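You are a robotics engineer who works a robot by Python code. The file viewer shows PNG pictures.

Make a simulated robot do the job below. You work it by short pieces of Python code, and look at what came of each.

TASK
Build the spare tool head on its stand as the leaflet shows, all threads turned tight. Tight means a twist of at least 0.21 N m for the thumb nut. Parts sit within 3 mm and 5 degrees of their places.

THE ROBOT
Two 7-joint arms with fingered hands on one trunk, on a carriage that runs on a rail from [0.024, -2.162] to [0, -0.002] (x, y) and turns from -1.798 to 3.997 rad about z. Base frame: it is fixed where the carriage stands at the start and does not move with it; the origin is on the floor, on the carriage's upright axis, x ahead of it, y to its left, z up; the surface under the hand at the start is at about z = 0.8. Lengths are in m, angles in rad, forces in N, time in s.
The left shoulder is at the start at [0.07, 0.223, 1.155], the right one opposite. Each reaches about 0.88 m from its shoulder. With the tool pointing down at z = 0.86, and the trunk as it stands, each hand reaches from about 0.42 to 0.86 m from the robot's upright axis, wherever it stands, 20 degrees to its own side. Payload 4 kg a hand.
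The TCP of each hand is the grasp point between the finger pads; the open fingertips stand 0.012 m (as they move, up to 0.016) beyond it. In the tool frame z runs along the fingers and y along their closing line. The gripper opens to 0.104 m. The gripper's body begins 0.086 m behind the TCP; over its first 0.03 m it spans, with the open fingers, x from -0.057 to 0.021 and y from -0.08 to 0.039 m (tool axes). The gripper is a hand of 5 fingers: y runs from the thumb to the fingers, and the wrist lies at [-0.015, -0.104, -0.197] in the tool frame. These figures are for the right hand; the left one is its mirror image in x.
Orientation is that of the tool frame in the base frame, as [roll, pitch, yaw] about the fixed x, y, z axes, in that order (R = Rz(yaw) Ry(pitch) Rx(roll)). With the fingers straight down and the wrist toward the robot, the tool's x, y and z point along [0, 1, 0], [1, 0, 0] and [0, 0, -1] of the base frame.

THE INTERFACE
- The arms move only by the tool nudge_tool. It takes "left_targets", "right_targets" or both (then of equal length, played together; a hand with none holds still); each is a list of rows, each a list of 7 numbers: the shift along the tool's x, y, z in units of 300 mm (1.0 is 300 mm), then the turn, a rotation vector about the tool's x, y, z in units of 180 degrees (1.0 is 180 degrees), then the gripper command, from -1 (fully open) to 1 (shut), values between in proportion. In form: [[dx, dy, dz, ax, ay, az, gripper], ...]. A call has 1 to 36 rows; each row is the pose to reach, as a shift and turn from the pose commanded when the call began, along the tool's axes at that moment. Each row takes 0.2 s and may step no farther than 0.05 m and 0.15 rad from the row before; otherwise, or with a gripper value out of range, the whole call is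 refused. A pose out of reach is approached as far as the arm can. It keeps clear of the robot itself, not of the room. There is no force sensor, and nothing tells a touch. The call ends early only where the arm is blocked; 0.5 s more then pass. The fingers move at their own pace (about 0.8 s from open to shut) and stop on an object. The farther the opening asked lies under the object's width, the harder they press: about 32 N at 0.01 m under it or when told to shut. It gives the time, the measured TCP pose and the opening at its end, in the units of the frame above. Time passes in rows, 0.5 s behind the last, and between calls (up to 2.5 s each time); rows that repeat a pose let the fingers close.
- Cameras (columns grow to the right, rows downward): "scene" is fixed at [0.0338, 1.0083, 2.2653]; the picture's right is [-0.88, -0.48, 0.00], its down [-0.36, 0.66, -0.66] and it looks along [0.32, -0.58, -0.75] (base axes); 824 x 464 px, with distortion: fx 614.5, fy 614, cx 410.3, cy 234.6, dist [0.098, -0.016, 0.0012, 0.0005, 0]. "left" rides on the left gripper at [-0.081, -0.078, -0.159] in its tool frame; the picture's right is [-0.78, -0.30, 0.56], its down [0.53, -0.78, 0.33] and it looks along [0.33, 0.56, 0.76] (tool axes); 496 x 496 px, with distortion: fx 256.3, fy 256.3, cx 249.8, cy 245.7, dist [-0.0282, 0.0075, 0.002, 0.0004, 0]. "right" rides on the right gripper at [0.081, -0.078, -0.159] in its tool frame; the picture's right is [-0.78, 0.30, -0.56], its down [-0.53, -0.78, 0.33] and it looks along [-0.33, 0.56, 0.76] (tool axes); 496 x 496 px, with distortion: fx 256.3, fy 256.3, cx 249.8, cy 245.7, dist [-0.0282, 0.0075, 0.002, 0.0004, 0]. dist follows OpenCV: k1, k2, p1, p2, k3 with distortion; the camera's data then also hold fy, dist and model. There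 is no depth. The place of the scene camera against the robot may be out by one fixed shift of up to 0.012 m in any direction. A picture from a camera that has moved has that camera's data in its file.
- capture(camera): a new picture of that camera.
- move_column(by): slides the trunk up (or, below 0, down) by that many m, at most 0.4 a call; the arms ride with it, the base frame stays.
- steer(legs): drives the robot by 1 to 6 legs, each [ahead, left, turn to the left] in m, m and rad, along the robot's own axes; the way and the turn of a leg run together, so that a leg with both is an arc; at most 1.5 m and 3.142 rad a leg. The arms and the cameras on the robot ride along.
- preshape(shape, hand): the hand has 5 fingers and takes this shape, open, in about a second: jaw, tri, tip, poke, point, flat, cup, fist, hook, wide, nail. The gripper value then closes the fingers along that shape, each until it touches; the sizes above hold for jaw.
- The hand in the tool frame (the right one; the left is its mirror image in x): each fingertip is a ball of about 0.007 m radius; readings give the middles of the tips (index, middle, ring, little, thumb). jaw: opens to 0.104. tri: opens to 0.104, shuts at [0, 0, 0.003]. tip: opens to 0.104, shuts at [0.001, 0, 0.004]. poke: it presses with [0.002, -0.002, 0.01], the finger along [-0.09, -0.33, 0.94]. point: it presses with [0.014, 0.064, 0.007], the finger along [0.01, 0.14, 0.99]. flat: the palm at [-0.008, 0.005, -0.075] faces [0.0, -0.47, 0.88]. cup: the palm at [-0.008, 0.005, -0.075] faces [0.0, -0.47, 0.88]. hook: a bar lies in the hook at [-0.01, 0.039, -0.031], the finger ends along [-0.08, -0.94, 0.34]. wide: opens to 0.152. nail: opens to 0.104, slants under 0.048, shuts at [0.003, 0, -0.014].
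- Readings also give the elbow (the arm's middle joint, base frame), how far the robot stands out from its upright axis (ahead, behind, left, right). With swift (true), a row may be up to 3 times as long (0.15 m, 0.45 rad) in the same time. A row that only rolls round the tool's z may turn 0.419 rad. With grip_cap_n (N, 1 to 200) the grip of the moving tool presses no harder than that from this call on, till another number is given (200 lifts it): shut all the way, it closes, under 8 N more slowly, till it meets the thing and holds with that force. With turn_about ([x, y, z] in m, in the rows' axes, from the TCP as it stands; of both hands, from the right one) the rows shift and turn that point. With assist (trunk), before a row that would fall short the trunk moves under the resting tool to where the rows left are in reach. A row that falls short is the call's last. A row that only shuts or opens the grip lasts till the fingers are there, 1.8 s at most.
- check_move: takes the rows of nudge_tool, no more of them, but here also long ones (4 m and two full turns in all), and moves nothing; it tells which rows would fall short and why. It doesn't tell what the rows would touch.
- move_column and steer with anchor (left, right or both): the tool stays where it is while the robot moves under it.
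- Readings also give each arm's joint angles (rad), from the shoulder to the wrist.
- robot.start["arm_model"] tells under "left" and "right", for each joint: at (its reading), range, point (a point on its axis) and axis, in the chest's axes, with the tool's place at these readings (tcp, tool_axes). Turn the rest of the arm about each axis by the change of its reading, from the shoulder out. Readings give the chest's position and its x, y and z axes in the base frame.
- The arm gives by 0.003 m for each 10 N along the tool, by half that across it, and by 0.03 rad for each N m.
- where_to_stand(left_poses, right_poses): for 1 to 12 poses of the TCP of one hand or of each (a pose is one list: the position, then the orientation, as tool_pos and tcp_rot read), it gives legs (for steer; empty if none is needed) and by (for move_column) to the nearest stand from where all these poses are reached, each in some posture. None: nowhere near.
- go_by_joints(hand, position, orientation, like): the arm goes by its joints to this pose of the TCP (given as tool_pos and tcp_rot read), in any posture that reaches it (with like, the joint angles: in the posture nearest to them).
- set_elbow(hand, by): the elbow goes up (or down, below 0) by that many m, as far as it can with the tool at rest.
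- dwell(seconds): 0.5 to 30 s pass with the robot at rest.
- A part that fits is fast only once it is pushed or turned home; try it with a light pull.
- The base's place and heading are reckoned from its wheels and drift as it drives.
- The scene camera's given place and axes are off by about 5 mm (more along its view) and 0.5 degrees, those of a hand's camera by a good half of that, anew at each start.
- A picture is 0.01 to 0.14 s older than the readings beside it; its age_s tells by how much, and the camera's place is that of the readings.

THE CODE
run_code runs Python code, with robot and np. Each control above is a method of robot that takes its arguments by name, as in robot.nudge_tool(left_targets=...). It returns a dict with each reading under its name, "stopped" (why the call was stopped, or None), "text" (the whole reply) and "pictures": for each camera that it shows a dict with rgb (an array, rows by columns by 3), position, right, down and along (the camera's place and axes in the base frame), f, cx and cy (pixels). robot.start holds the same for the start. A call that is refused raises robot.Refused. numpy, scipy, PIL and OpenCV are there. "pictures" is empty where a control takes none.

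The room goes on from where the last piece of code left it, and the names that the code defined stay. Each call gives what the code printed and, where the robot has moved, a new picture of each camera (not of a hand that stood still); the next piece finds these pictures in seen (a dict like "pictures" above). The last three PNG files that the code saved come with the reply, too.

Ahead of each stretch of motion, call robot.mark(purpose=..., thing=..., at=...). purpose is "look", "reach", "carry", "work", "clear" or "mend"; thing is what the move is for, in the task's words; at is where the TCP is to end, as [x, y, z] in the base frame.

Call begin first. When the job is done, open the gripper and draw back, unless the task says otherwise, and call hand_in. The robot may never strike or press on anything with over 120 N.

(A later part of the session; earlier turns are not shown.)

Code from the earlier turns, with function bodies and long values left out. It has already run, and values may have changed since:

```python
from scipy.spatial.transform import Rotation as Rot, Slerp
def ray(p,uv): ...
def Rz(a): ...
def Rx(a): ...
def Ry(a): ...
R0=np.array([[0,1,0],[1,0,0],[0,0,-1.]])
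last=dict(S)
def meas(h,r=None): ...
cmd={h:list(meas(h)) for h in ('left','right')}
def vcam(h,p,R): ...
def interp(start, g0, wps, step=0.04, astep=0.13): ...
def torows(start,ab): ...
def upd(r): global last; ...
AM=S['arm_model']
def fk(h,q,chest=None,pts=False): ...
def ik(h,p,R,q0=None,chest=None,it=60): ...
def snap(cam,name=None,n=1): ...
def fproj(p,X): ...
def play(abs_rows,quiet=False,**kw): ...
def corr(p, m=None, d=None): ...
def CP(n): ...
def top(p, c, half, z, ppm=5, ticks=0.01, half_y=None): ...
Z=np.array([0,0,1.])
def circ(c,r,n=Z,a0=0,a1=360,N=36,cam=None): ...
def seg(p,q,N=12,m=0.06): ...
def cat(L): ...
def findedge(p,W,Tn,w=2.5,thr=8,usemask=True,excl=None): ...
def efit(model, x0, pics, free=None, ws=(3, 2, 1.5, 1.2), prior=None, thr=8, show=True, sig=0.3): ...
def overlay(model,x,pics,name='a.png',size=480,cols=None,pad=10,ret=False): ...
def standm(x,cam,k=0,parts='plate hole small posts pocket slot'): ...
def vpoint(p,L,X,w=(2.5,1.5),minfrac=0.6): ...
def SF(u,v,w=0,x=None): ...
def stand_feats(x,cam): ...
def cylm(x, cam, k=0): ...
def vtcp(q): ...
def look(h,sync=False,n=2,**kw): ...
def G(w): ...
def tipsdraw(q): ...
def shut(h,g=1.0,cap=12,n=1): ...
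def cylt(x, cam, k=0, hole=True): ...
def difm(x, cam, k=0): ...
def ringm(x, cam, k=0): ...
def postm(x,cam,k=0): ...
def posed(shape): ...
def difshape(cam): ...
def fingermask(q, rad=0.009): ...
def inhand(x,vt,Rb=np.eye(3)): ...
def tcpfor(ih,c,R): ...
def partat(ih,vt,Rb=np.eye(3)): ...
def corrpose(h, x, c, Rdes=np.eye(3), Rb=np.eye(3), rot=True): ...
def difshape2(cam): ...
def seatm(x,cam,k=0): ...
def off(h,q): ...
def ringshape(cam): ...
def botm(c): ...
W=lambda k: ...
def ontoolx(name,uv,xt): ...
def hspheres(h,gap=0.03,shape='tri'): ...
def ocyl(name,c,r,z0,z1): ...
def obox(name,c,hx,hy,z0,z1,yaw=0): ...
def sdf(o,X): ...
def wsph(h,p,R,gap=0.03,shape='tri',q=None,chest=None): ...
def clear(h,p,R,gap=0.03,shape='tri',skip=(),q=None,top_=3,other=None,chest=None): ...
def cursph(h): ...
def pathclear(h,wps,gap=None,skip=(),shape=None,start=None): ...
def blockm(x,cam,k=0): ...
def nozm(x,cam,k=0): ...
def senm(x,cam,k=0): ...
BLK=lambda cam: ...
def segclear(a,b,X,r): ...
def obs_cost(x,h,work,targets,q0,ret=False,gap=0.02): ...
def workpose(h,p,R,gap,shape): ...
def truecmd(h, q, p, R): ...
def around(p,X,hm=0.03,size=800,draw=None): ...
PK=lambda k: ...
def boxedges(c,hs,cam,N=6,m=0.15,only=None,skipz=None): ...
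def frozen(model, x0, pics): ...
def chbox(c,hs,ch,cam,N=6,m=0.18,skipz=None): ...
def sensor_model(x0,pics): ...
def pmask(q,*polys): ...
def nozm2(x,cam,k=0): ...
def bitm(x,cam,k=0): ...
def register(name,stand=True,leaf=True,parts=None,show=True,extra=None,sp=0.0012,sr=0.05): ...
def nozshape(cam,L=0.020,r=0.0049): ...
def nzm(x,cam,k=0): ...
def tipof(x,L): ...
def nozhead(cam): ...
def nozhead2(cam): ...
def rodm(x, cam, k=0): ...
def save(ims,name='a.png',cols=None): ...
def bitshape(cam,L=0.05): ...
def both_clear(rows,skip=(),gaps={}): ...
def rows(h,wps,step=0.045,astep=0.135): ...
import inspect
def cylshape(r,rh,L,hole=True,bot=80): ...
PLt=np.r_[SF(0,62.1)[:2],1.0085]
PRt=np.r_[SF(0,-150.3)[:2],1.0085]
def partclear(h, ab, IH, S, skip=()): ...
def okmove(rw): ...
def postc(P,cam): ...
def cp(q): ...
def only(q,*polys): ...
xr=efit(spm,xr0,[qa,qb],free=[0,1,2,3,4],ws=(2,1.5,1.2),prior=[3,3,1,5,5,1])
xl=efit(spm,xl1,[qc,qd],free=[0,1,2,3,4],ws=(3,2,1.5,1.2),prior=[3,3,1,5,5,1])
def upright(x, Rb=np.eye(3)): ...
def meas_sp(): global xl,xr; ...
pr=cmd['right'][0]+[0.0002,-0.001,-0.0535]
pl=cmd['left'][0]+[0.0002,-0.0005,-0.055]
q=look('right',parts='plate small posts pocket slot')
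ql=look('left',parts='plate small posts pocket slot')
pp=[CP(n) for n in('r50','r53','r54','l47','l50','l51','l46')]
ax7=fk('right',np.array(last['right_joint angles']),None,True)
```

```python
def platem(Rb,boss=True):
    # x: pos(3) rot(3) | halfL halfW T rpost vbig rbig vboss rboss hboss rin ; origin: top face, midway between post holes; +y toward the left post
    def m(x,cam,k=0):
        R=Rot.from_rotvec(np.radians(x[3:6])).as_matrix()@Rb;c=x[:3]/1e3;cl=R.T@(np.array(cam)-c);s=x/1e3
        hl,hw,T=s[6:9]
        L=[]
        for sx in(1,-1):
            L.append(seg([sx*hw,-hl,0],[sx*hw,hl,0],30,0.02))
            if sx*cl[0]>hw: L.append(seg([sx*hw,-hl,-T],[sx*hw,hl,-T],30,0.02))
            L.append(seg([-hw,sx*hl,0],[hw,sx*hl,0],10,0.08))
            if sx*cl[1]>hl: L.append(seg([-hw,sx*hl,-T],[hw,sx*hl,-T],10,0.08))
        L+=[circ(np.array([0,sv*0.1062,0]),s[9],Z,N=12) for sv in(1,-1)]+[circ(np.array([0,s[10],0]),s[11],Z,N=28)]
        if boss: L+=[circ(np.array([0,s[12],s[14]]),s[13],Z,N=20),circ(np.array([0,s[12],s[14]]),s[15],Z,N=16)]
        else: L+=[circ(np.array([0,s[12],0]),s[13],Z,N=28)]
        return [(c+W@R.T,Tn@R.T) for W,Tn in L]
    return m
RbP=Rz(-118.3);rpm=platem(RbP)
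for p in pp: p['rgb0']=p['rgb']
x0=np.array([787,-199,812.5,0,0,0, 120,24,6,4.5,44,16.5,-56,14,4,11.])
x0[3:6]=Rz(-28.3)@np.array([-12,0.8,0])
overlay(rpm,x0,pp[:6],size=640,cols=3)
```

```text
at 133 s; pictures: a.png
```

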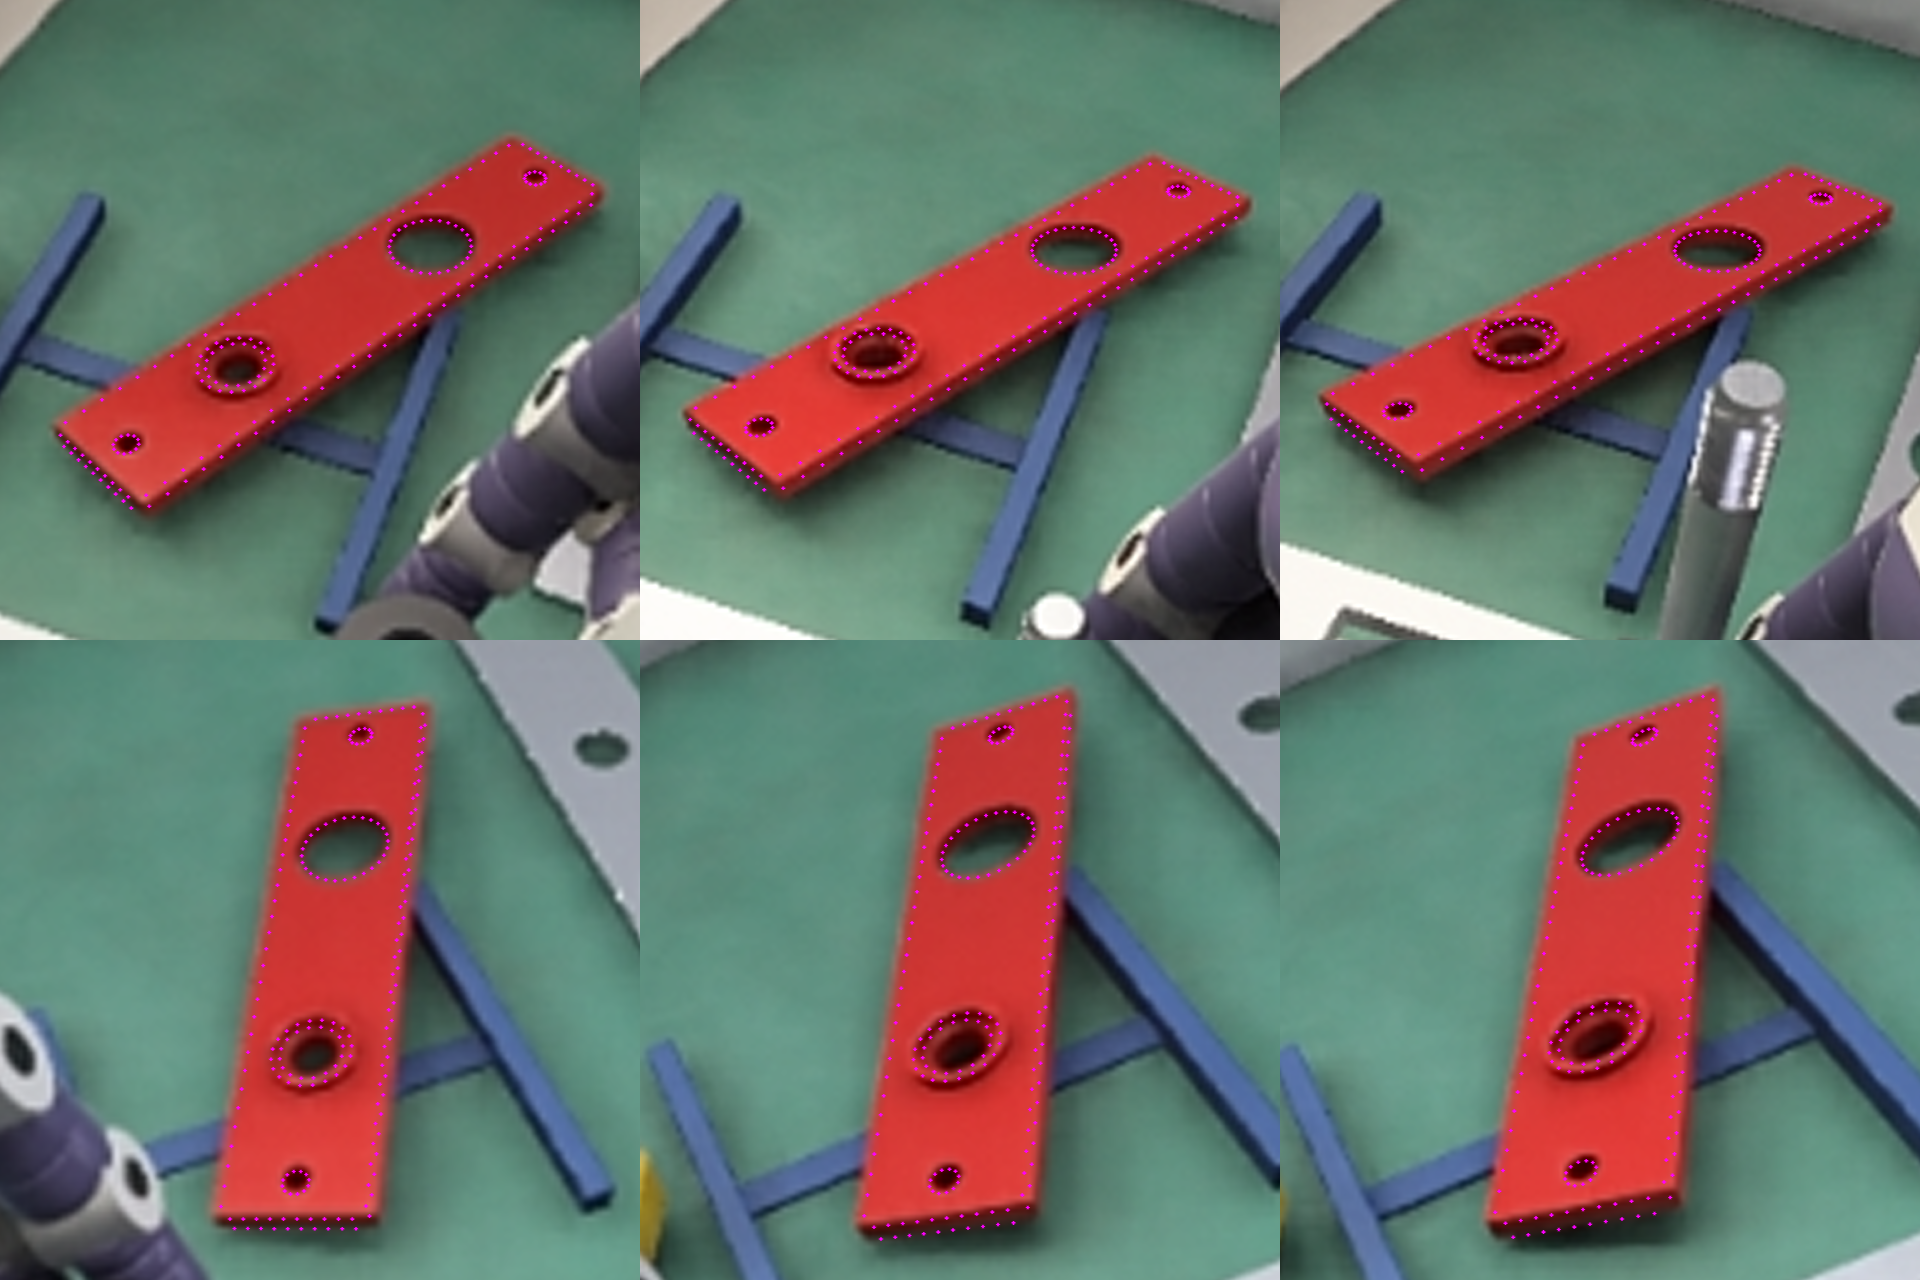

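```python
x0[7]=25.5
XP=efit(rpm,x0,pp[:6],ws=(2,1.5,1.2,1.2))
RP_=Rot.from_rotvec(np.radians(XP[3:6])).as_matrix()@RbP;print(RP_.round(3))
for su in(1,-1):
    for v in(-120,-60,-30,0,60,120): print(su,v,(XP[:3]+RP_@[su*XP[7],v,0]).round(1),(XP[:3]+RP_@[su*XP[7],v,-XP[8]]).round(1))
overlay(rpm,XP,pp[:6],size=640,cols=3)
```

```text
fit [ 787.99 -199.35  813.22  -10.55    6.56    0.36  119.98   26.91    7.15    4.37   44.21   17.75  -56.21   14.65    3.1    10.66] 
 sd [0.09 0.04 0.08 0.13 0.07 0.03 0.1  0.06 0.1  0.06 0.12 0.06 0.14 0.07 0.11 0.09] n [208, 206, 206, 205, 198, 195] med px 0.09
[[-0.456  0.883  0.113]
 [-0.864 -0.47   0.183]
 [ 0.215 -0.014  0.977]]
1 -120 [ 669.8 -166.2  820.7] [ 669.  -167.5  813.7]
1 -60 [ 722.8 -194.4  819.8] [ 721.9 -195.7  812.9]
1 -30 [ 749.2 -208.5  819.4] [ 748.4 -209.8  812.4]
1 0 [ 775.7 -222.6  819. ] [ 774.9 -223.9  812. ]
1 60 [ 828.7 -250.8  818.1] [ 827.9 -252.1  811.2]
1 120 [ 881.6 -279.   817.3] [ 880.8 -280.3  810.3]
-1 -120 [ 694.3 -119.7  809.1] [ 693.5 -121.   802.2]
-1 -60 [ 747.3 -147.9  808.3] [ 746.5 -149.2  801.3]
-1 -30 [ 773.8 -162.   807.9] [ 773.  -163.3  800.9]
-1 0 [ 800.3 -176.1  807.4] [ 799.5 -177.4  800.5]
-1 60 [ 853.2 -204.3  806.6] [ 852.4 -205.6  799.6]
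-1 120 [ 906.2 -232.5  805.7] [ 905.4 -233.8  798.8]
at 133 s; pictures: a.png
```

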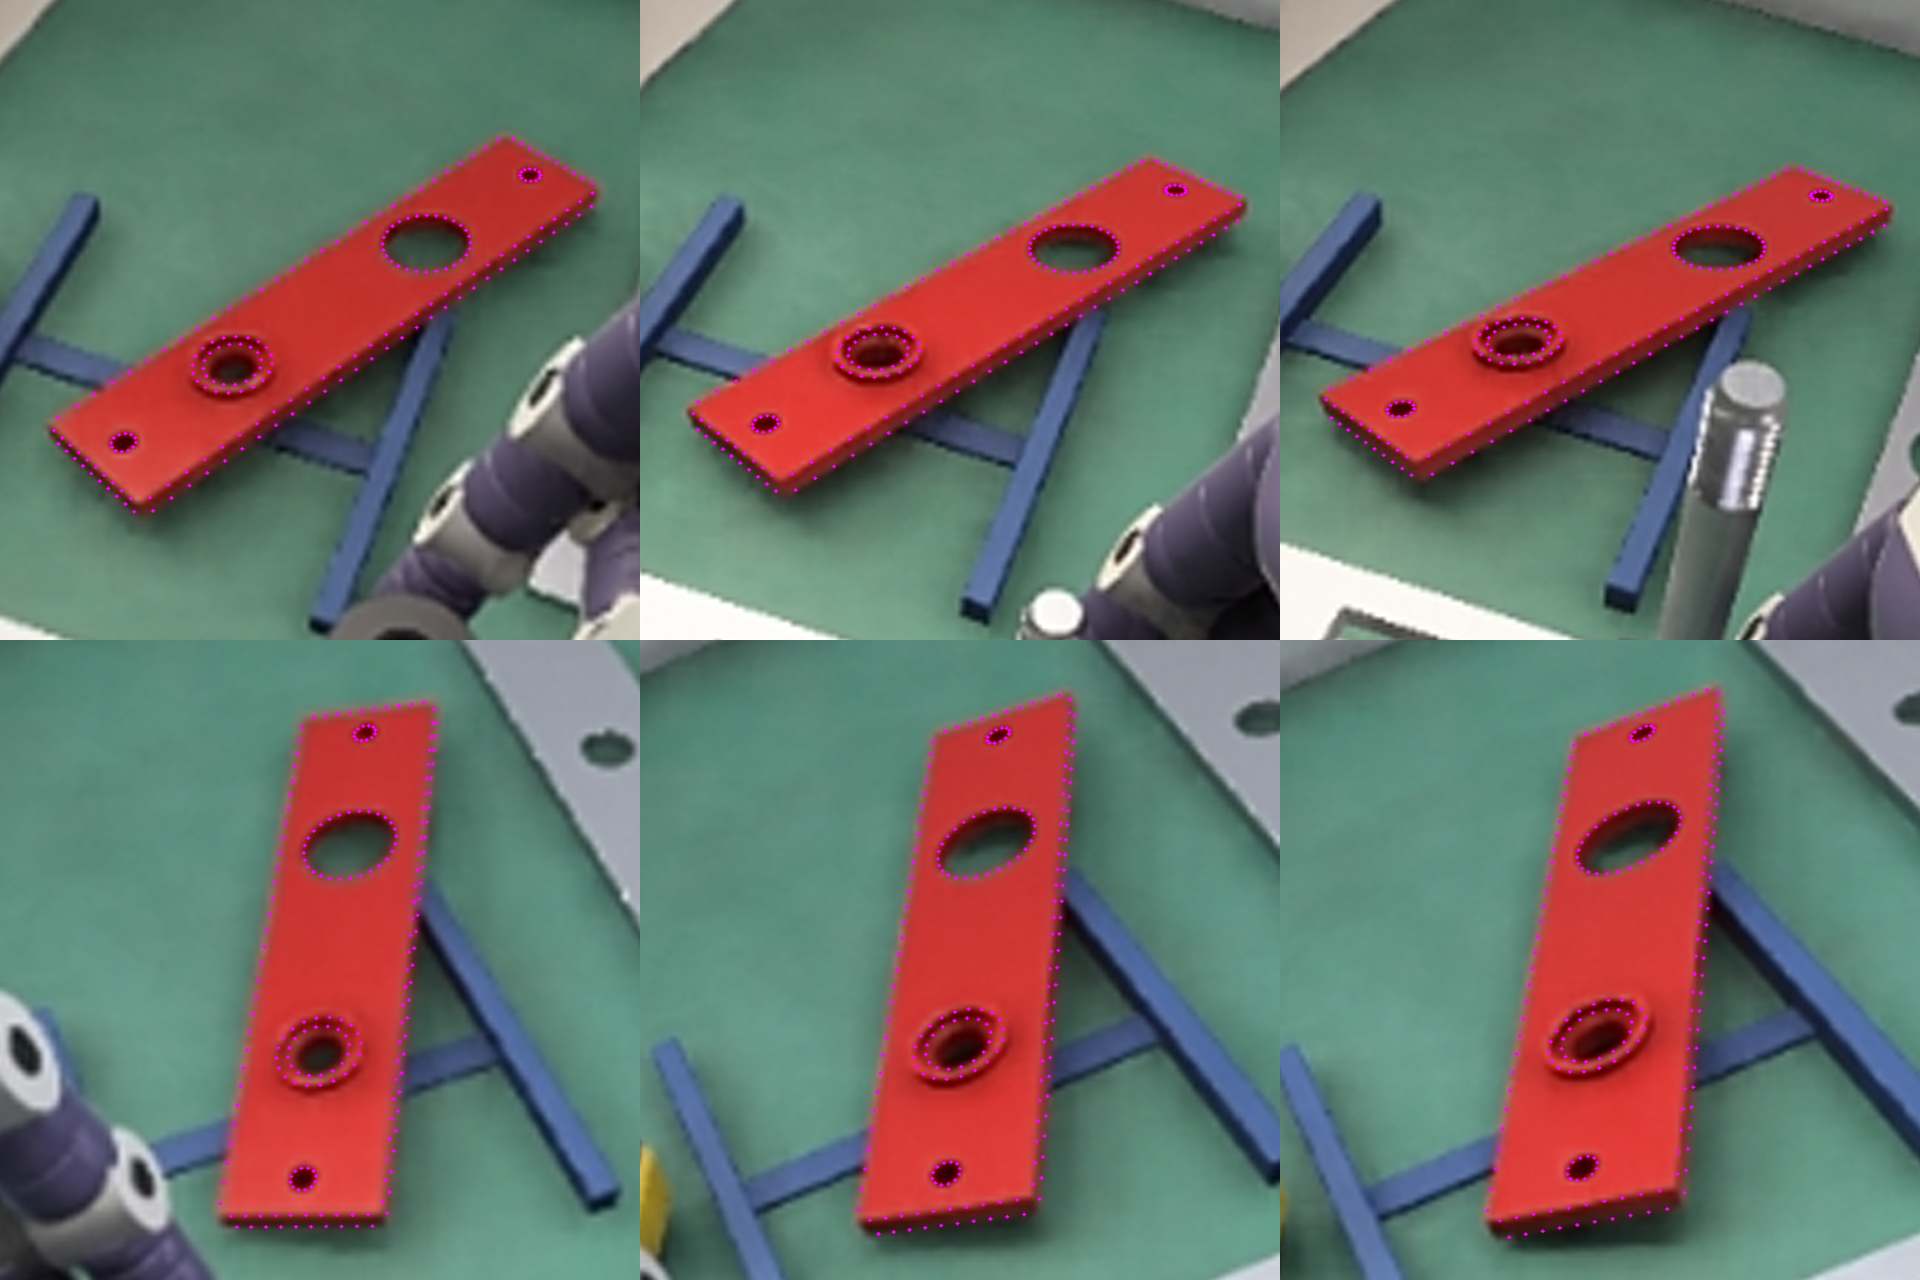

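```python
def withvt(n):
    p=CP(n);p['vt']=vtcp(p);return p
def balls(qh,cam,idx=(0,1,4),r=0.007,dz=0):
    v,Rv=qh['vt'];L=[]
    for i in idx:
        X=v+Rv@(qh['tips'][i]+[0,0,dz]);n=(cam-X)/np.linalg.norm(cam-X);L.append(circ(X,r,n,N=24))
    return cat(L)[0]
ims=[]
for a,b in(('l48','r51'),('l51','r54'),('r50','l47')):
    qa=withvt(a);qb=withvt(b)
    ims.append(around(qb,qa['vt'][0]+[0.008,0,0] if a[0]=='l' else qa['vt'][0]+[0.012,0.005,0],0.03,640,draw=[balls(qa,qb['position'],(0,))]))
for a in('l48','r51','l45'):
    qa=withvt(a);ims.append(around(qa,qa['vt'][0],0.04,640,draw=[balls(qa,qa['position'])]))
save(ims,'a.png',3)
```

```text
at 133 s; pictures: a.png
```

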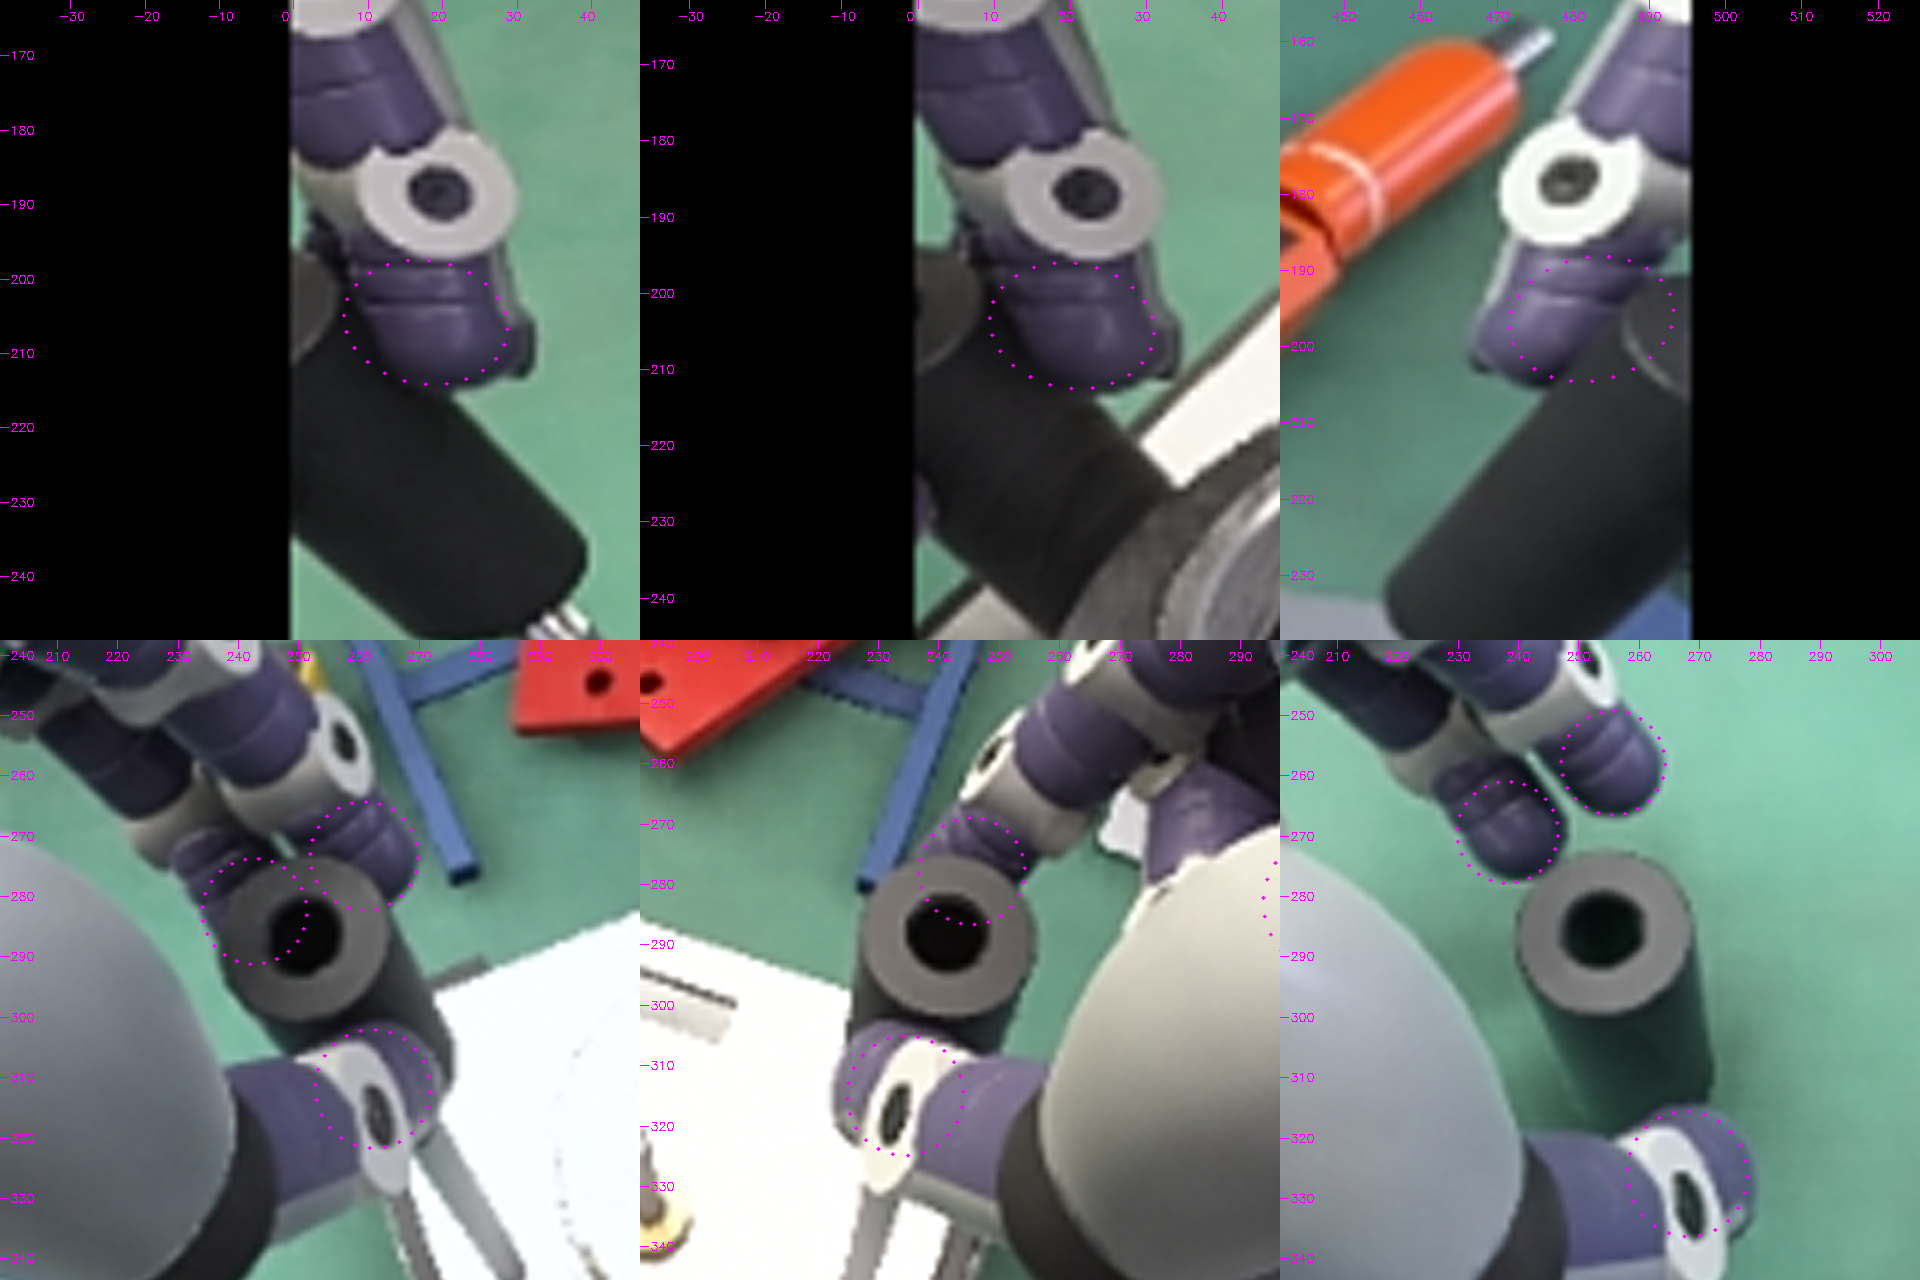

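```python
def onplane(p,uv,X0,n):
    d=ray(p,uv);o=np.array(p['position']);return o+d*((X0-o)@n/(d@n))
for a,b,pts in(('l48','r51',[(31.5,213),(32.3,206),(29,203.5),(21,215),(27.5,213),(19.5,188.5),(10,207)]),('r50','l47',[(467,202.5),(466.5,200),(476,205.3),(470,203.5),(479.5,178.5)])):
    qa=withvt(a);qb=withvt(b);v,Rv=qa['vt'];B=v+Rv@qa['tips'][0]
    print(a,'tip',qa['tips'][0])
    for uv in pts: print(uv,(Rv.T@(onplane(qb,uv,B,Rv[:,0])-B)*1e3).round(1))
# reach for the grasp
Rg=np.c_[-RP_[:,1],-RP_[:,0],-RP_[:,2]];print(np.linalg.det(Rg))
qq=np.array(last['right_joint angles'])
for v in(-40,-30,-20,-10,0):
    p=(XP[:3]+RP_@[0,v,0])/1e3;qn=qq
    for t in np.linspace(0.1,1,10):
        R=cmd['right'][1]@Rot.from_rotvec(Rot.from_matrix(cmd['right'][1].T@Rg).as_rotvec()*t).as_matrix();qn,e=ik('right',cmd['right'][0]*(1-t)+p*t,R,qn)
    print(v,p,qn.round(2),round(e,4))
    print(robot.where_to_stand(right_poses=[list(p)+list(Rot.from_matrix(Rg).as_euler('xyz'))])['text'])
```

```text
l48 tip [-0.0088  0.0122  0.004 ]
(31.5, 213) [ 0.   2.6 11.2]
(32.3, 206) [0.  7.6 7.6]
(29, 203.5) [0.  7.4 4.4]
(21, 215) [-0.  -4.3  6.7]
(27.5, 213) [0.  0.4 9. ]
(19.5, 188.5) [ 0.  11.7 -8.8]
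(10, 207) [ 0.  -4.7 -3.2]
r50 tip [0.0012 0.0144 0.0036]
(467, 202.5) [ 0.   4.2 10.9]
(466.5, 200) [0.  6.2 9.7]
(476, 205.3) [-0.  -2.6  8. ]
(470, 203.5) [ 0.   1.9 10. ]
(479.5, 178.5) [-0.  13.3 -8.8]
0.9999999999999998
-40 [ 0.7527 -0.1806  0.8138] [ 1.3   0.18 -1.14  0.38  1.49 -1.21 -1.01] 0.0222
legs: [[0.0007, -0.0644, 0.0], [0.0, 0.0, 1.047]]
by: -0.1
-30 [ 0.7615 -0.1853  0.8136] [ 1.3   0.18 -1.13  0.36  1.48 -1.22 -1.02] 0.0312
legs: [[0.0008, -0.0701, 0.0], [0.0, 0.0, 1.047]]
by: -0.1
-20 [ 0.7703 -0.19    0.8135] [ 1.36  0.06 -1.15  0.06  1.55 -1.21 -1.19] 0.0435
legs: [[0.0015, -0.1394, 0.0], [0.0, 0.0, 1.047]]
by: -0.1
-10 [ 0.7792 -0.1947  0.8134] [ 1.36  0.06 -1.15  0.06  1.55 -1.21 -1.2 ] 0.0522
legs: [[0.0017, -0.1541, 0.0], [0.0, 0.0, 1.047]]
by: -0.1
0 [ 0.788  -0.1994  0.8132] [ 1.31  0.2  -1.17  0.36  1.52 -1.21 -1.04] 0.0573
legs: [[0.0017, -0.1541, 0.0], [0.0, 0.0, 1.047]]
by: -0.1
at 133 s; pictures: scene
```

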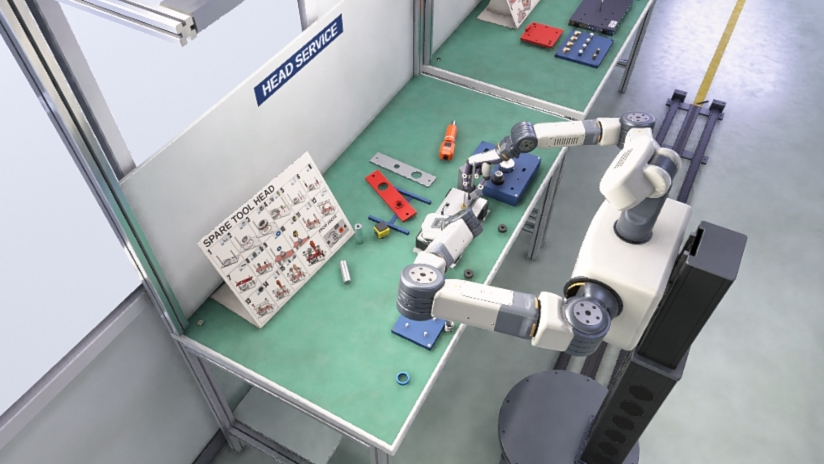

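```python
def CH(yaw,dz=0,y0=0): return (np.array([0,y0-0.0017,1.1558+dz]),Rz(yaw))
def slerp(A,B,t): return A@Rot.from_rotvec(Rot.from_matrix(A.T@B).as_rotvec()*t).as_matrix()
def iks(h,p,R,chest,seeds=None,n=25,seed=0):
    rg=np.array(AM[h]['range']);rs=np.random.RandomState(seed);out=[]
    for s in list(seeds or [])+[rs.uniform(rg[:,0],rg[:,1]) for _ in range(n)]:
        qn,e=ik(h,p,R,s,chest,80)
        if e<1e-3: out.append((round(float(np.minimum(qn-rg[:,0],rg[:,1]-qn).min()),2),qn.round(2).tolist()))
    return sorted(out,reverse=True)
def Rt_(ax,deg): return Rot.from_rotvec(np.radians(deg)*np.eye(3)[ax]).as_matrix()
for s in(1,-1): print(s,(Rg@Rt_(0,s*6))[:,1])
Rg2=Rg@Rt_(0,7) if abs((Rg@Rt_(0,7))[2,1])<abs(Rg[2,1]) else Rg@Rt_(0,-7)
pg=(XP[:3]+RP_@[0,-26,0])/1e3
IHp=(Rg2.T@(XP[:3]/1e3-pg),Rg2.T@RP_)
PC=SF(0,(62.1-150.3)/2,0);print(PC)
for yaw in(15,25,35,45):
  for dz in(0,0.1):
    ch=CH(yaw,dz);qn=np.array([1.2,0.5,-1.1,0.9,1.3,-1.2,-0.6]);qn,e=ik('right',pg,Rg2,qn,ch,100);o=[(qn.round(1).tolist(),round(e,3))];em=0
    for t in np.linspace(0,1,15)[1:]:
        c=XP[:3]/1e3*(1-t)+np.r_[PC[:2],1.03]*t;c[2]=0.813+0.217*min(1,t*2)
        p,R=tcpfor(IHp,c,slerp(RP_,Rz(0.52),t));qn,e=ik('right',p,R,qn,ch);em=max(em,e)
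    o.append((qn.round(1).tolist(),round(em,3)))
    for z in np.linspace(1.03,0.912,4):
        p,R=tcpfor(IHp,np.r_[PC[:2],z],Rz(0.52));qn,e=ik('right',p,R,qn,ch)
    o.append((qn.round(1).tolist(),round(e,3)));print(yaw,dz,o)
```

```text
1 [ 0.4419  0.8397 -0.3156]
-1 [ 0.4656  0.878  -0.1115]
[ 0.533  -0.1685  0.8553]
15 0 [([1.1, 0.7, -0.9, 0.7, 1.5, -1.2, -1.0], np.float64(0.0)), ([2.1, 0.8, -2.2, 1.4, 2.5, -2.0, -2.4], np.float64(0.0)), ([1.9, 0.8, -2.3, 1.4, 2.4, -1.8, -2.5], np.float64(0.0))]
15 0.1 [([1.1, 0.4, -0.9, 0.1, 1.6, -1.1, -1.4], np.float64(0.001)), ([1.6, 0.9, -1.8, 1.4, 2.2, -2.0, -2.3], np.float64(0.0)), ([1.4, 0.8, -1.8, 1.2, 2.1, -1.8, -2.5], np.float64(0.0))]
25 0 [([1.0, 1.0, -0.9, 0.9, 1.6, -1.1, -0.9], np.float64(0.0)), ([2.3, 1.1, -2.4, 1.5, 2.4, -2.0, -2.3], np.float64(0.0)), ([2.0, 1.0, -2.4, 1.5, 2.3, -1.7, -2.5], np.float64(0.0))]
25 0.1 [([0.9, 0.8, -0.9, 0.7, 1.7, -1.0, -1.1], np.float64(0.0)), ([1.6, 1.2, -1.7, 1.5, 2.1, -2.0, -2.3], np.float64(0.0)), ([1.4, 1.1, -1.8, 1.4, 2.1, -1.8, -2.4], np.float64(0.0))]
35 0 [([0.7, 1.3, -0.9, 1.1, 1.9, -1.0, -0.9], np.float64(0.0)), ([2.5, 1.3, -2.5, 1.7, 2.3, -2.0, -2.2], np.float64(0.129)), ([2.3, 1.4, -2.5, 1.6, 2.2, -1.8, -2.4], np.float64(0.0))]
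35 0.1 [([0.6, 1.1, -0.9, 0.9, 1.9, -0.9, -1.1], np.float64(0.0)), ([1.6, 1.5, -1.7, 1.7, 2.1, -2.0, -2.3], np.float64(0.0)), ([1.4, 1.4, -1.9, 1.5, 2.1, -1.7, -2.5], np.float64(0.0))]
45 0 [([0.6, 1.6, -1.1, 1.2, 2.3, -0.8, -1.1], np.float64(0.0)), ([0.5, 2.0, -0.7, 1.7, 2.4, -2.0, -2.4], np.float64(0.0)), ([0.4, 1.8, -0.9, 1.7, 2.2, -1.7, -2.5], np.float64(0.0))]
45 0.1 [([0.4, 1.4, -1.0, 1.0, 2.4, -0.7, -1.3], np.float64(0.0)), ([0.4, 1.9, -0.8, 1.7, 2.3, -1.8, -2.5], np.float64(0.0)), ([0.3, 1.7, -0.9, 1.6, 2.1, -1.6, -2.5], np.float64(0.0))]
at 133 s; pictures: none, as the robot has not moved
```

```python
def best(h,p,R,ch,seeds=None,n=12):
    s=iks(h,p,R,ch,seeds,n)
    return s
def elb(h,q,ch): return fk(h,np.array(q),ch,True)[2][3].round(2)
ptop=tcpfor(IHp,np.r_[PC[:2],1.03],Rz(0.52));pbot=tcpfor(IHp,np.r_[PC[:2],0.912],Rz(0.52))
sd=[np.array([a,b,c,1.4,2.1,-1.7,-2.4]) for a,b,c in((0.4,1.8,-0.9),(0.8,1.3,-1.2),(1.2,1.2,-1.6),(0.6,1.0,-0.8),(1.6,1.2,-2))]
for yaw,dz,y0 in((15,0,0),(20,0.2,0),(25,0.1,0),(25,0.2,0),(30,0.15,0),(35,0.15,0),(30,0.15,-0.15),(40,0.2,-0.15),(45,0.2,-0.2)):
    ch=CH(yaw,dz,y0);print(yaw,dz,y0)
    s=iks('right',pg,Rg2,ch,[np.array([0.9,0.8,-0.9,0.7,1.7,-1,-1.1])],0);print('   pick',s[:1],[elb('right',a[1],ch) for a in s[:1]])
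    for nm,P in(('top',ptop),('bot',pbot)):
        s=iks('right',*P,ch,sd,0);print('   ',nm,s[:1],[elb('right',a[1],ch) for a in s[:1]])
print(last['right_elbow'] if 'right_elbow' in last else last.keys())
```

```text
15 0 0
   pick [(0.67, [1.14, 0.66, -1.0, 0.7, 1.59, -1.17, -0.97])] [array([ 0.43, -0.32,  1.05])]
    top [(0.03, [2.08, 0.78, -2.23, 1.36, 2.47, -1.98, -2.41])] [array([ 0.4 , -0.36,  1.27])]
    bot [(0.11, [1.67, 0.85, -1.92, 1.36, 2.21, -1.9, -2.39])] [array([ 0.42, -0.37,  1.17])]
20 0.2 0
   pick [] []
    top [(0.27, [1.55, 0.94, -1.99, 1.37, 2.15, -1.74, -2.46])] [array([ 0.44, -0.36,  1.34])]
    bot [(0.37, [1.33, 0.79, -2.05, 1.12, 2.15, -1.57, -2.63])] [array([ 0.45, -0.32,  1.29])]
25 0.1 0
   pick [(0.65, [0.88, 0.83, -0.9, 0.68, 1.7, -1.01, -1.1])] [array([ 0.44, -0.31,  1.11])]
    top [(0.09, [1.75, 1.16, -1.94, 1.53, 2.2, -1.92, -2.32])] [array([ 0.42, -0.39,  1.28])]
    bot [(0.32, [1.53, 1.07, -2.01, 1.42, 2.13, -1.69, -2.47])] [array([ 0.44, -0.36,  1.24])]
25 0.2 0
   pick [] []
    top [(0.28, [1.56, 1.09, -2.0, 1.44, 2.14, -1.72, -2.45])] [array([ 0.44, -0.37,  1.35])]
    bot [(0.38, [1.33, 0.93, -2.06, 1.21, 2.15, -1.53, -2.62])] [array([ 0.46, -0.33,  1.29])]
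30 0.15 0
   pick [(0.53, [0.76, 0.85, -0.83, 0.57, 1.8, -0.95, -1.24])] [array([ 0.44, -0.29,  1.14])]
    top [(0.18, [1.68, 1.28, -1.98, 1.56, 2.14, -1.82, -2.37])] [array([ 0.43, -0.38,  1.31])]
    bot [(0.43, [1.44, 1.15, -2.05, 1.4, 2.12, -1.58, -2.54])] [array([ 0.46, -0.35,  1.28])]
35 0.15 0
   pick [(0.64, [0.62, 0.98, -0.78, 0.67, 1.88, -0.91, -1.22])] [array([ 0.45, -0.3 ,  1.15])]
    top [(0.17, [1.7, 1.43, -1.99, 1.62, 2.11, -1.84, -2.37])] [array([ 0.43, -0.38,  1.31])]
    bot [(0.45, [1.44, 1.29, -2.07, 1.45, 2.11, -1.56, -2.54])] [array([ 0.46, -0.35,  1.28])]
30 0.15 -0.15
   pick [(0.63, [0.86, 0.68, -0.97, 0.67, 1.61, -0.84, -0.9])] [array([ 0.46, -0.38,  1.14])]
    top [(0.32, [1.62, 0.94, -1.92, 1.48, 2.28, -1.69, -2.17])] [array([ 0.49, -0.43,  1.31])]
    bot [(0.49, [1.42, 0.83, -2.0, 1.31, 2.24, -1.51, -2.34])] [array([ 0.5 , -0.4 ,  1.26])]
40 0.2 -0.15
   pick [(0.62, [0.65, 0.82, -0.85, 0.65, 1.76, -0.74, -1.02])] [array([ 0.47, -0.36,  1.17])]
    top [(0.43, [1.56, 1.2, -1.99, 1.58, 2.22, -1.58, -2.22])] [array([ 0.51, -0.43,  1.35])]
    bot [(0.53, [1.32, 1.04, -2.04, 1.35, 2.24, -1.38, -2.41])] [array([ 0.52, -0.38,  1.3 ])]
45 0.2 -0.2
   pick [(0.7, [0.6, 0.88, -0.86, 0.73, 1.75, -0.68, -0.9])] [array([ 0.49, -0.39,  1.17])]
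    top [(0.47, [1.55, 1.22, -1.98, 1.58, 2.24, -1.53, -2.16])] [array([ 0.52, -0.44,  1.34])]
    bot [(0.56, [1.06, 1.09, -1.65, 1.36, 2.11, -1.45, -2.28])] [array([ 0.52, -0.41,  1.27])]
[0.1563, -0.5473, 1.0774]
at 133 s; pictures: none, as the robot has not moved
```

```python
def P6(p,R): return [float(v) for v in p]+[float(v) for v in Rot.from_matrix(R).as_euler('xyz')]
print(robot.where_to_stand(right_poses=[P6(pg,Rg2),P6(*ptop),P6(*pbot)])['text'])
print(robot.where_to_stand(right_poses=[P6(*ptop),P6(*pbot)])['text'])
print(last['text'])
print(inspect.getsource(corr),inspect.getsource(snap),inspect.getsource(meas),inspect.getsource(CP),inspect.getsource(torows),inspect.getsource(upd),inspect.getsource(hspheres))
```

```text
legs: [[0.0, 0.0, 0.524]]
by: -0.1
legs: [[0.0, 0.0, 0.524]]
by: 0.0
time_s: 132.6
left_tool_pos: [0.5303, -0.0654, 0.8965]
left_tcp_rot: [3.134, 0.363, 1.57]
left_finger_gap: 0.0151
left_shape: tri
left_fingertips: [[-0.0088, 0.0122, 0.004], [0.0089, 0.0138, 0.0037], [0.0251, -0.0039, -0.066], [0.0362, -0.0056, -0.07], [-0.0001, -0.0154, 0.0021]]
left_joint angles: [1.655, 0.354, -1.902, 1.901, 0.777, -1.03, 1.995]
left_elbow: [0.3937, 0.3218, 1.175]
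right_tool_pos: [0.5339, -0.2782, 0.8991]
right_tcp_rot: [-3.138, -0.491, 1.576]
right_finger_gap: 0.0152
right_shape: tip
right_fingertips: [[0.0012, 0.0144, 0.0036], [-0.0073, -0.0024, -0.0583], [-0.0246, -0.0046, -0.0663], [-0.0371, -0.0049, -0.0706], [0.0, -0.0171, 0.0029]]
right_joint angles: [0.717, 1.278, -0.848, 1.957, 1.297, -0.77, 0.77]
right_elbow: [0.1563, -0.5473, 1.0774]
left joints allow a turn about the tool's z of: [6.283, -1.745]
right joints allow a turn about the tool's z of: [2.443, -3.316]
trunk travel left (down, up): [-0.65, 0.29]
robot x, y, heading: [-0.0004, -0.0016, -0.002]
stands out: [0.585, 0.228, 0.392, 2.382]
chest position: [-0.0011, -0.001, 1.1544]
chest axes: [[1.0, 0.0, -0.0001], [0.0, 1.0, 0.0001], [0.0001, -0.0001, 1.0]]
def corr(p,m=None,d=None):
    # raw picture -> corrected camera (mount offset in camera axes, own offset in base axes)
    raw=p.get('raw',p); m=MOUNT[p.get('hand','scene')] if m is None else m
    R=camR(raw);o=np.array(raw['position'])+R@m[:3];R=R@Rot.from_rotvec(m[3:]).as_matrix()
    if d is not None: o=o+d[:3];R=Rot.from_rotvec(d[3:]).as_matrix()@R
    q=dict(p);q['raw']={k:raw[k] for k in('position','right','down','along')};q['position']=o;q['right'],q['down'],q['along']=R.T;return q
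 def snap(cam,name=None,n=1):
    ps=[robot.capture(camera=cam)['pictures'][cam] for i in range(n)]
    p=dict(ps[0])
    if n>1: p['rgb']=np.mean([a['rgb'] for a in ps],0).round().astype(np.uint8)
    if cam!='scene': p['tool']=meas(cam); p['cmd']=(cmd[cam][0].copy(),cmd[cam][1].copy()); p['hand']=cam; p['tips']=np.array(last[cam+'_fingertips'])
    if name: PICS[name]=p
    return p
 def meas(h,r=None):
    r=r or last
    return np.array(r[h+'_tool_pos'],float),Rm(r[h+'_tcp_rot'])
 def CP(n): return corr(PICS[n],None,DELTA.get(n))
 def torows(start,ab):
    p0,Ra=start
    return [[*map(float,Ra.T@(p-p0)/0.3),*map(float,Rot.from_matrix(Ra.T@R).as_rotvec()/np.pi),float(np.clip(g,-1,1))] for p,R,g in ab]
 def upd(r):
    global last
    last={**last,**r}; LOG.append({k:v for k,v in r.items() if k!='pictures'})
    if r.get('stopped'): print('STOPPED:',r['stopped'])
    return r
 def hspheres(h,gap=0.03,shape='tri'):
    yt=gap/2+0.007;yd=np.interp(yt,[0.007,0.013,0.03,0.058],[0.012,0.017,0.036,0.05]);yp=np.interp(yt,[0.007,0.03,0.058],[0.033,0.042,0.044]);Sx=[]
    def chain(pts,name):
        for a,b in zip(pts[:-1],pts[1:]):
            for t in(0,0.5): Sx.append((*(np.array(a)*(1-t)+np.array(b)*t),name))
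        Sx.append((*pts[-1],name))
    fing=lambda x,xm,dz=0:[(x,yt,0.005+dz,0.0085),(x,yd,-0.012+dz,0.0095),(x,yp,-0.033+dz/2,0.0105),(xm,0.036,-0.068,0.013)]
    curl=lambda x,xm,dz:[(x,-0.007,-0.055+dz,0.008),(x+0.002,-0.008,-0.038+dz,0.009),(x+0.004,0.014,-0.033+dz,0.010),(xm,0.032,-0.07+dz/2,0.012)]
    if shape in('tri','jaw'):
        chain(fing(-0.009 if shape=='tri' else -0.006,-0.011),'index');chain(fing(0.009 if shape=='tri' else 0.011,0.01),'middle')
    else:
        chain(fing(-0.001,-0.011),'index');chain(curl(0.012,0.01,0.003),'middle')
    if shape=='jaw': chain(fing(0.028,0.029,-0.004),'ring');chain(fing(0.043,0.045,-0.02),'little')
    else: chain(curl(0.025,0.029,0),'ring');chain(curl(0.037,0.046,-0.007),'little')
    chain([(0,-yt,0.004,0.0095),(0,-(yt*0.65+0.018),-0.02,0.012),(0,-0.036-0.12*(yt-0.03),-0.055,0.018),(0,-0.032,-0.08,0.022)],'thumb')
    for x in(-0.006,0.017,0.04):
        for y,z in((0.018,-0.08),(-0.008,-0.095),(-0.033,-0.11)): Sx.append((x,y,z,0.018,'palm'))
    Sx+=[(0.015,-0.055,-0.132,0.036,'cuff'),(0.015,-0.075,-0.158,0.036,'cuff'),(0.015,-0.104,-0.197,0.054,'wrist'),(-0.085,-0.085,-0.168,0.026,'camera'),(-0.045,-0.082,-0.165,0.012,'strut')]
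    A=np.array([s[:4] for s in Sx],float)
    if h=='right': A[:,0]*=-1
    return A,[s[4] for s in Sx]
at 133 s; pictures: scene
```

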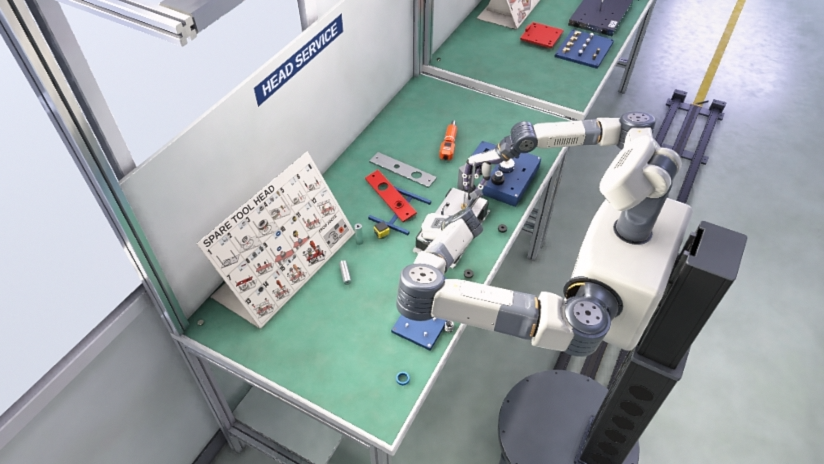

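```python
ocyl('spL',PLt,0.011,0.855,0.9052);ocyl('spR',PRt,0.011,0.855,0.9052)
obox('railR',(0.724,-0.2365),0.072,0.005,0.798,0.812);obox('railL',(0.724,-0.089),0.072,0.005,0.798,0.812)
pr,Rr_=cmd['right'];pl,Rl_=cmd['left']
OL=(np.array([0.49,0.06,0.90]),Rz(-60)@Rx(-5)@R0)
rw={'right':rows('right',[(pr,Rr_,G(0.034))])*2,'left':rows('left',[(pl,Rl_,G(0.036))])*2}
rw['right']+=interp((pr,Rr_),G(0.034),[(pr+[0,-0.012,0.014],Rr_,None),(pr+[0.002,-0.035,0.035],Rz(4)@Rx(24)@R0,G(0.04)),([0.58,-0.32,0.95],Rz(25)@Rx(12)@R0,G(0.06))],0.03,0.135)
rw['left']+=interp((pl,Rl_),G(0.036),[(pl+[0,0.012,0.012],Rl_,None),(pl+[-0.002,0.04,0.02],Rz(-8)@Rx(-18)@R0,None),(*OL,G(0.04))],0.03,0.135)
both_clear(rw)
okmove(rw)
v=vcam('left',OL[0]+[0,0,0.15],OL[1]);print(v['position'],fproj(v,np.array([PLt,PRt,PLt-[0,0,0.1],PRt-[0,0,0.1],[0.765,-0.187,0.81]])).round())
```

```text
rows {'right': 9, 'left': 12} [(-7.6, 'right', 'spR', 'thumb', 0), (-7.1, 'left', 'spL', 'middle', 0), (-0.5, 'right', 'postR', 'thumb', 0), (-0.0, 'left', 'postL', 'index', 0), (1.9, 'left', 'ringlight', 'index', 0), (24.6, 'left', 'stand', 'middle', 0), (25.3, 'right', 'ctrl', 'little', 0)] {'right': np.float64(0.0002), 'left': np.float64(0.0002)} {'right': [1.0, 1.1, -0.8, 1.6, 1.5, -1.1, 0.0], 'left': [1.9, 0.7, -2.2, 1.9, 1.7, -0.5, 0.1]}
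every row is in reach
[0.3931 0.0941 1.2155] [[255. 193.]
 [275.  68.]
 [288. 230.]
 [299. 120.]
 [216. 208.]]
at 133 s; pictures: scene
```

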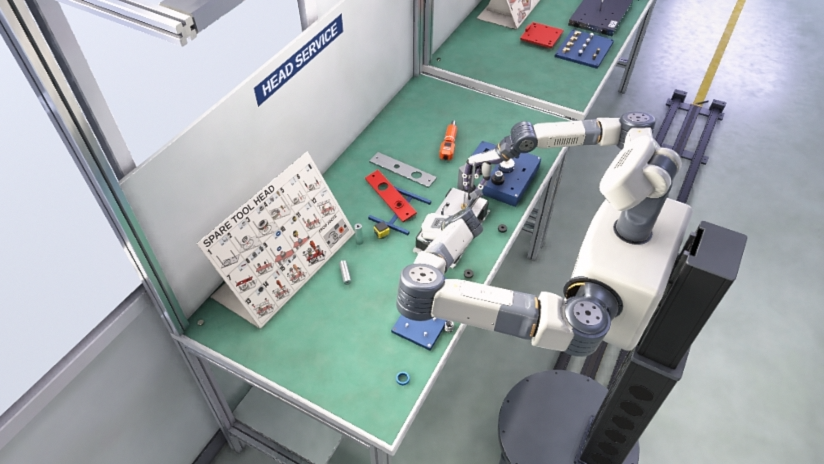

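```python
OL=(np.array([0.50,0.06,0.885]),Rz(-42)@Rx(0)@R0)
rw['left']=rows('left',[(pl,Rl_,G(0.036))])*2+interp((pl,Rl_),G(0.036),[(pl+[0,0.012,0.01],Rl_,None),(pl+[-0.002,0.04,0.012],Rz(-8)@Rx(-16)@R0,None),(*OL,G(0.04))],0.03,0.135)
both_clear(rw,gaps={'left':0.036,'right':0.034})
v=vcam('left',OL[0]+[0,0,0.15],OL[1]);print(v['position'],fproj(v,np.array([PLt,PRt,PLt-[0,0,0.1],PRt-[0,0,0.1],[0.765,-0.187,0.81]])).round())
robot.mark(purpose='clear',thing='black spacers',at=[0.58,-0.32,0.95])
r=play(rw)
q=look('right',parts='plate small posts pocket slot');ql=look('left',parts='plate small posts pocket slot')
```

```text
rows {'right': 9, 'left': 10} [(2.1, 'left', 'spL', 'index', 2), (3.8, 'right', 'spR', 'thumb', 0), (4.6, 'left', 'ringlight', 'index', 0), (5.7, 'left', 'postL', 'palm', 0), (10.9, 'right', 'postR', 'thumb', 0), (24.8, 'left', 'stand', 'middle', 0), (25.3, 'right', 'ctrl', 'little', 0)] {'right': np.float64(0.0002), 'left': np.float64(0.0002)} {'right': [1.0, 1.1, -0.8, 1.6, 1.5, -1.1, 0.0], 'left': [1.9, 0.6, -2.2, 2.0, 1.0, -0.6, 1.0]}
[0.3878 0.052  1.194 ] [[291. 169.]
 [358.   1.]
 [325. 213.]
 [375.  76.]
 [261. 167.]]
right pos [ 0.5786 -0.3216  0.9512] err mm [-1.4 -1.6  1.2] rot err deg [0.15 0.17 0.41] gap 0.0582 t 136.0
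left pos [0.5024 0.0557 0.886 ] err mm [ 2.4 -4.3  1. ] rot err deg [-0.02  0.14  0.07] gap 0.0404 t 136.0
r55 reg: leaf 12 edges 118 med px 0.12 d mm [-0.1  0.2 -0. ] sd [0.13 0.12 0.23]
  vis tcp [ 578.4 -322.2  951.4] vis-cmd [-1.6 -2.2  1.4] [0.17 0.13 0.38]
l52 reg: leaf 6 edges 105 med px 0.13 d mm [-1.8 -1.3  0.3] sd [0.11 0.14 0.31]
  vis tcp [501.8  57.8 887.1] vis-cmd [ 1.8 -2.2  2.1] [0.1  0.01 0.19]
at 136 s; pictures: scene, right, left
```

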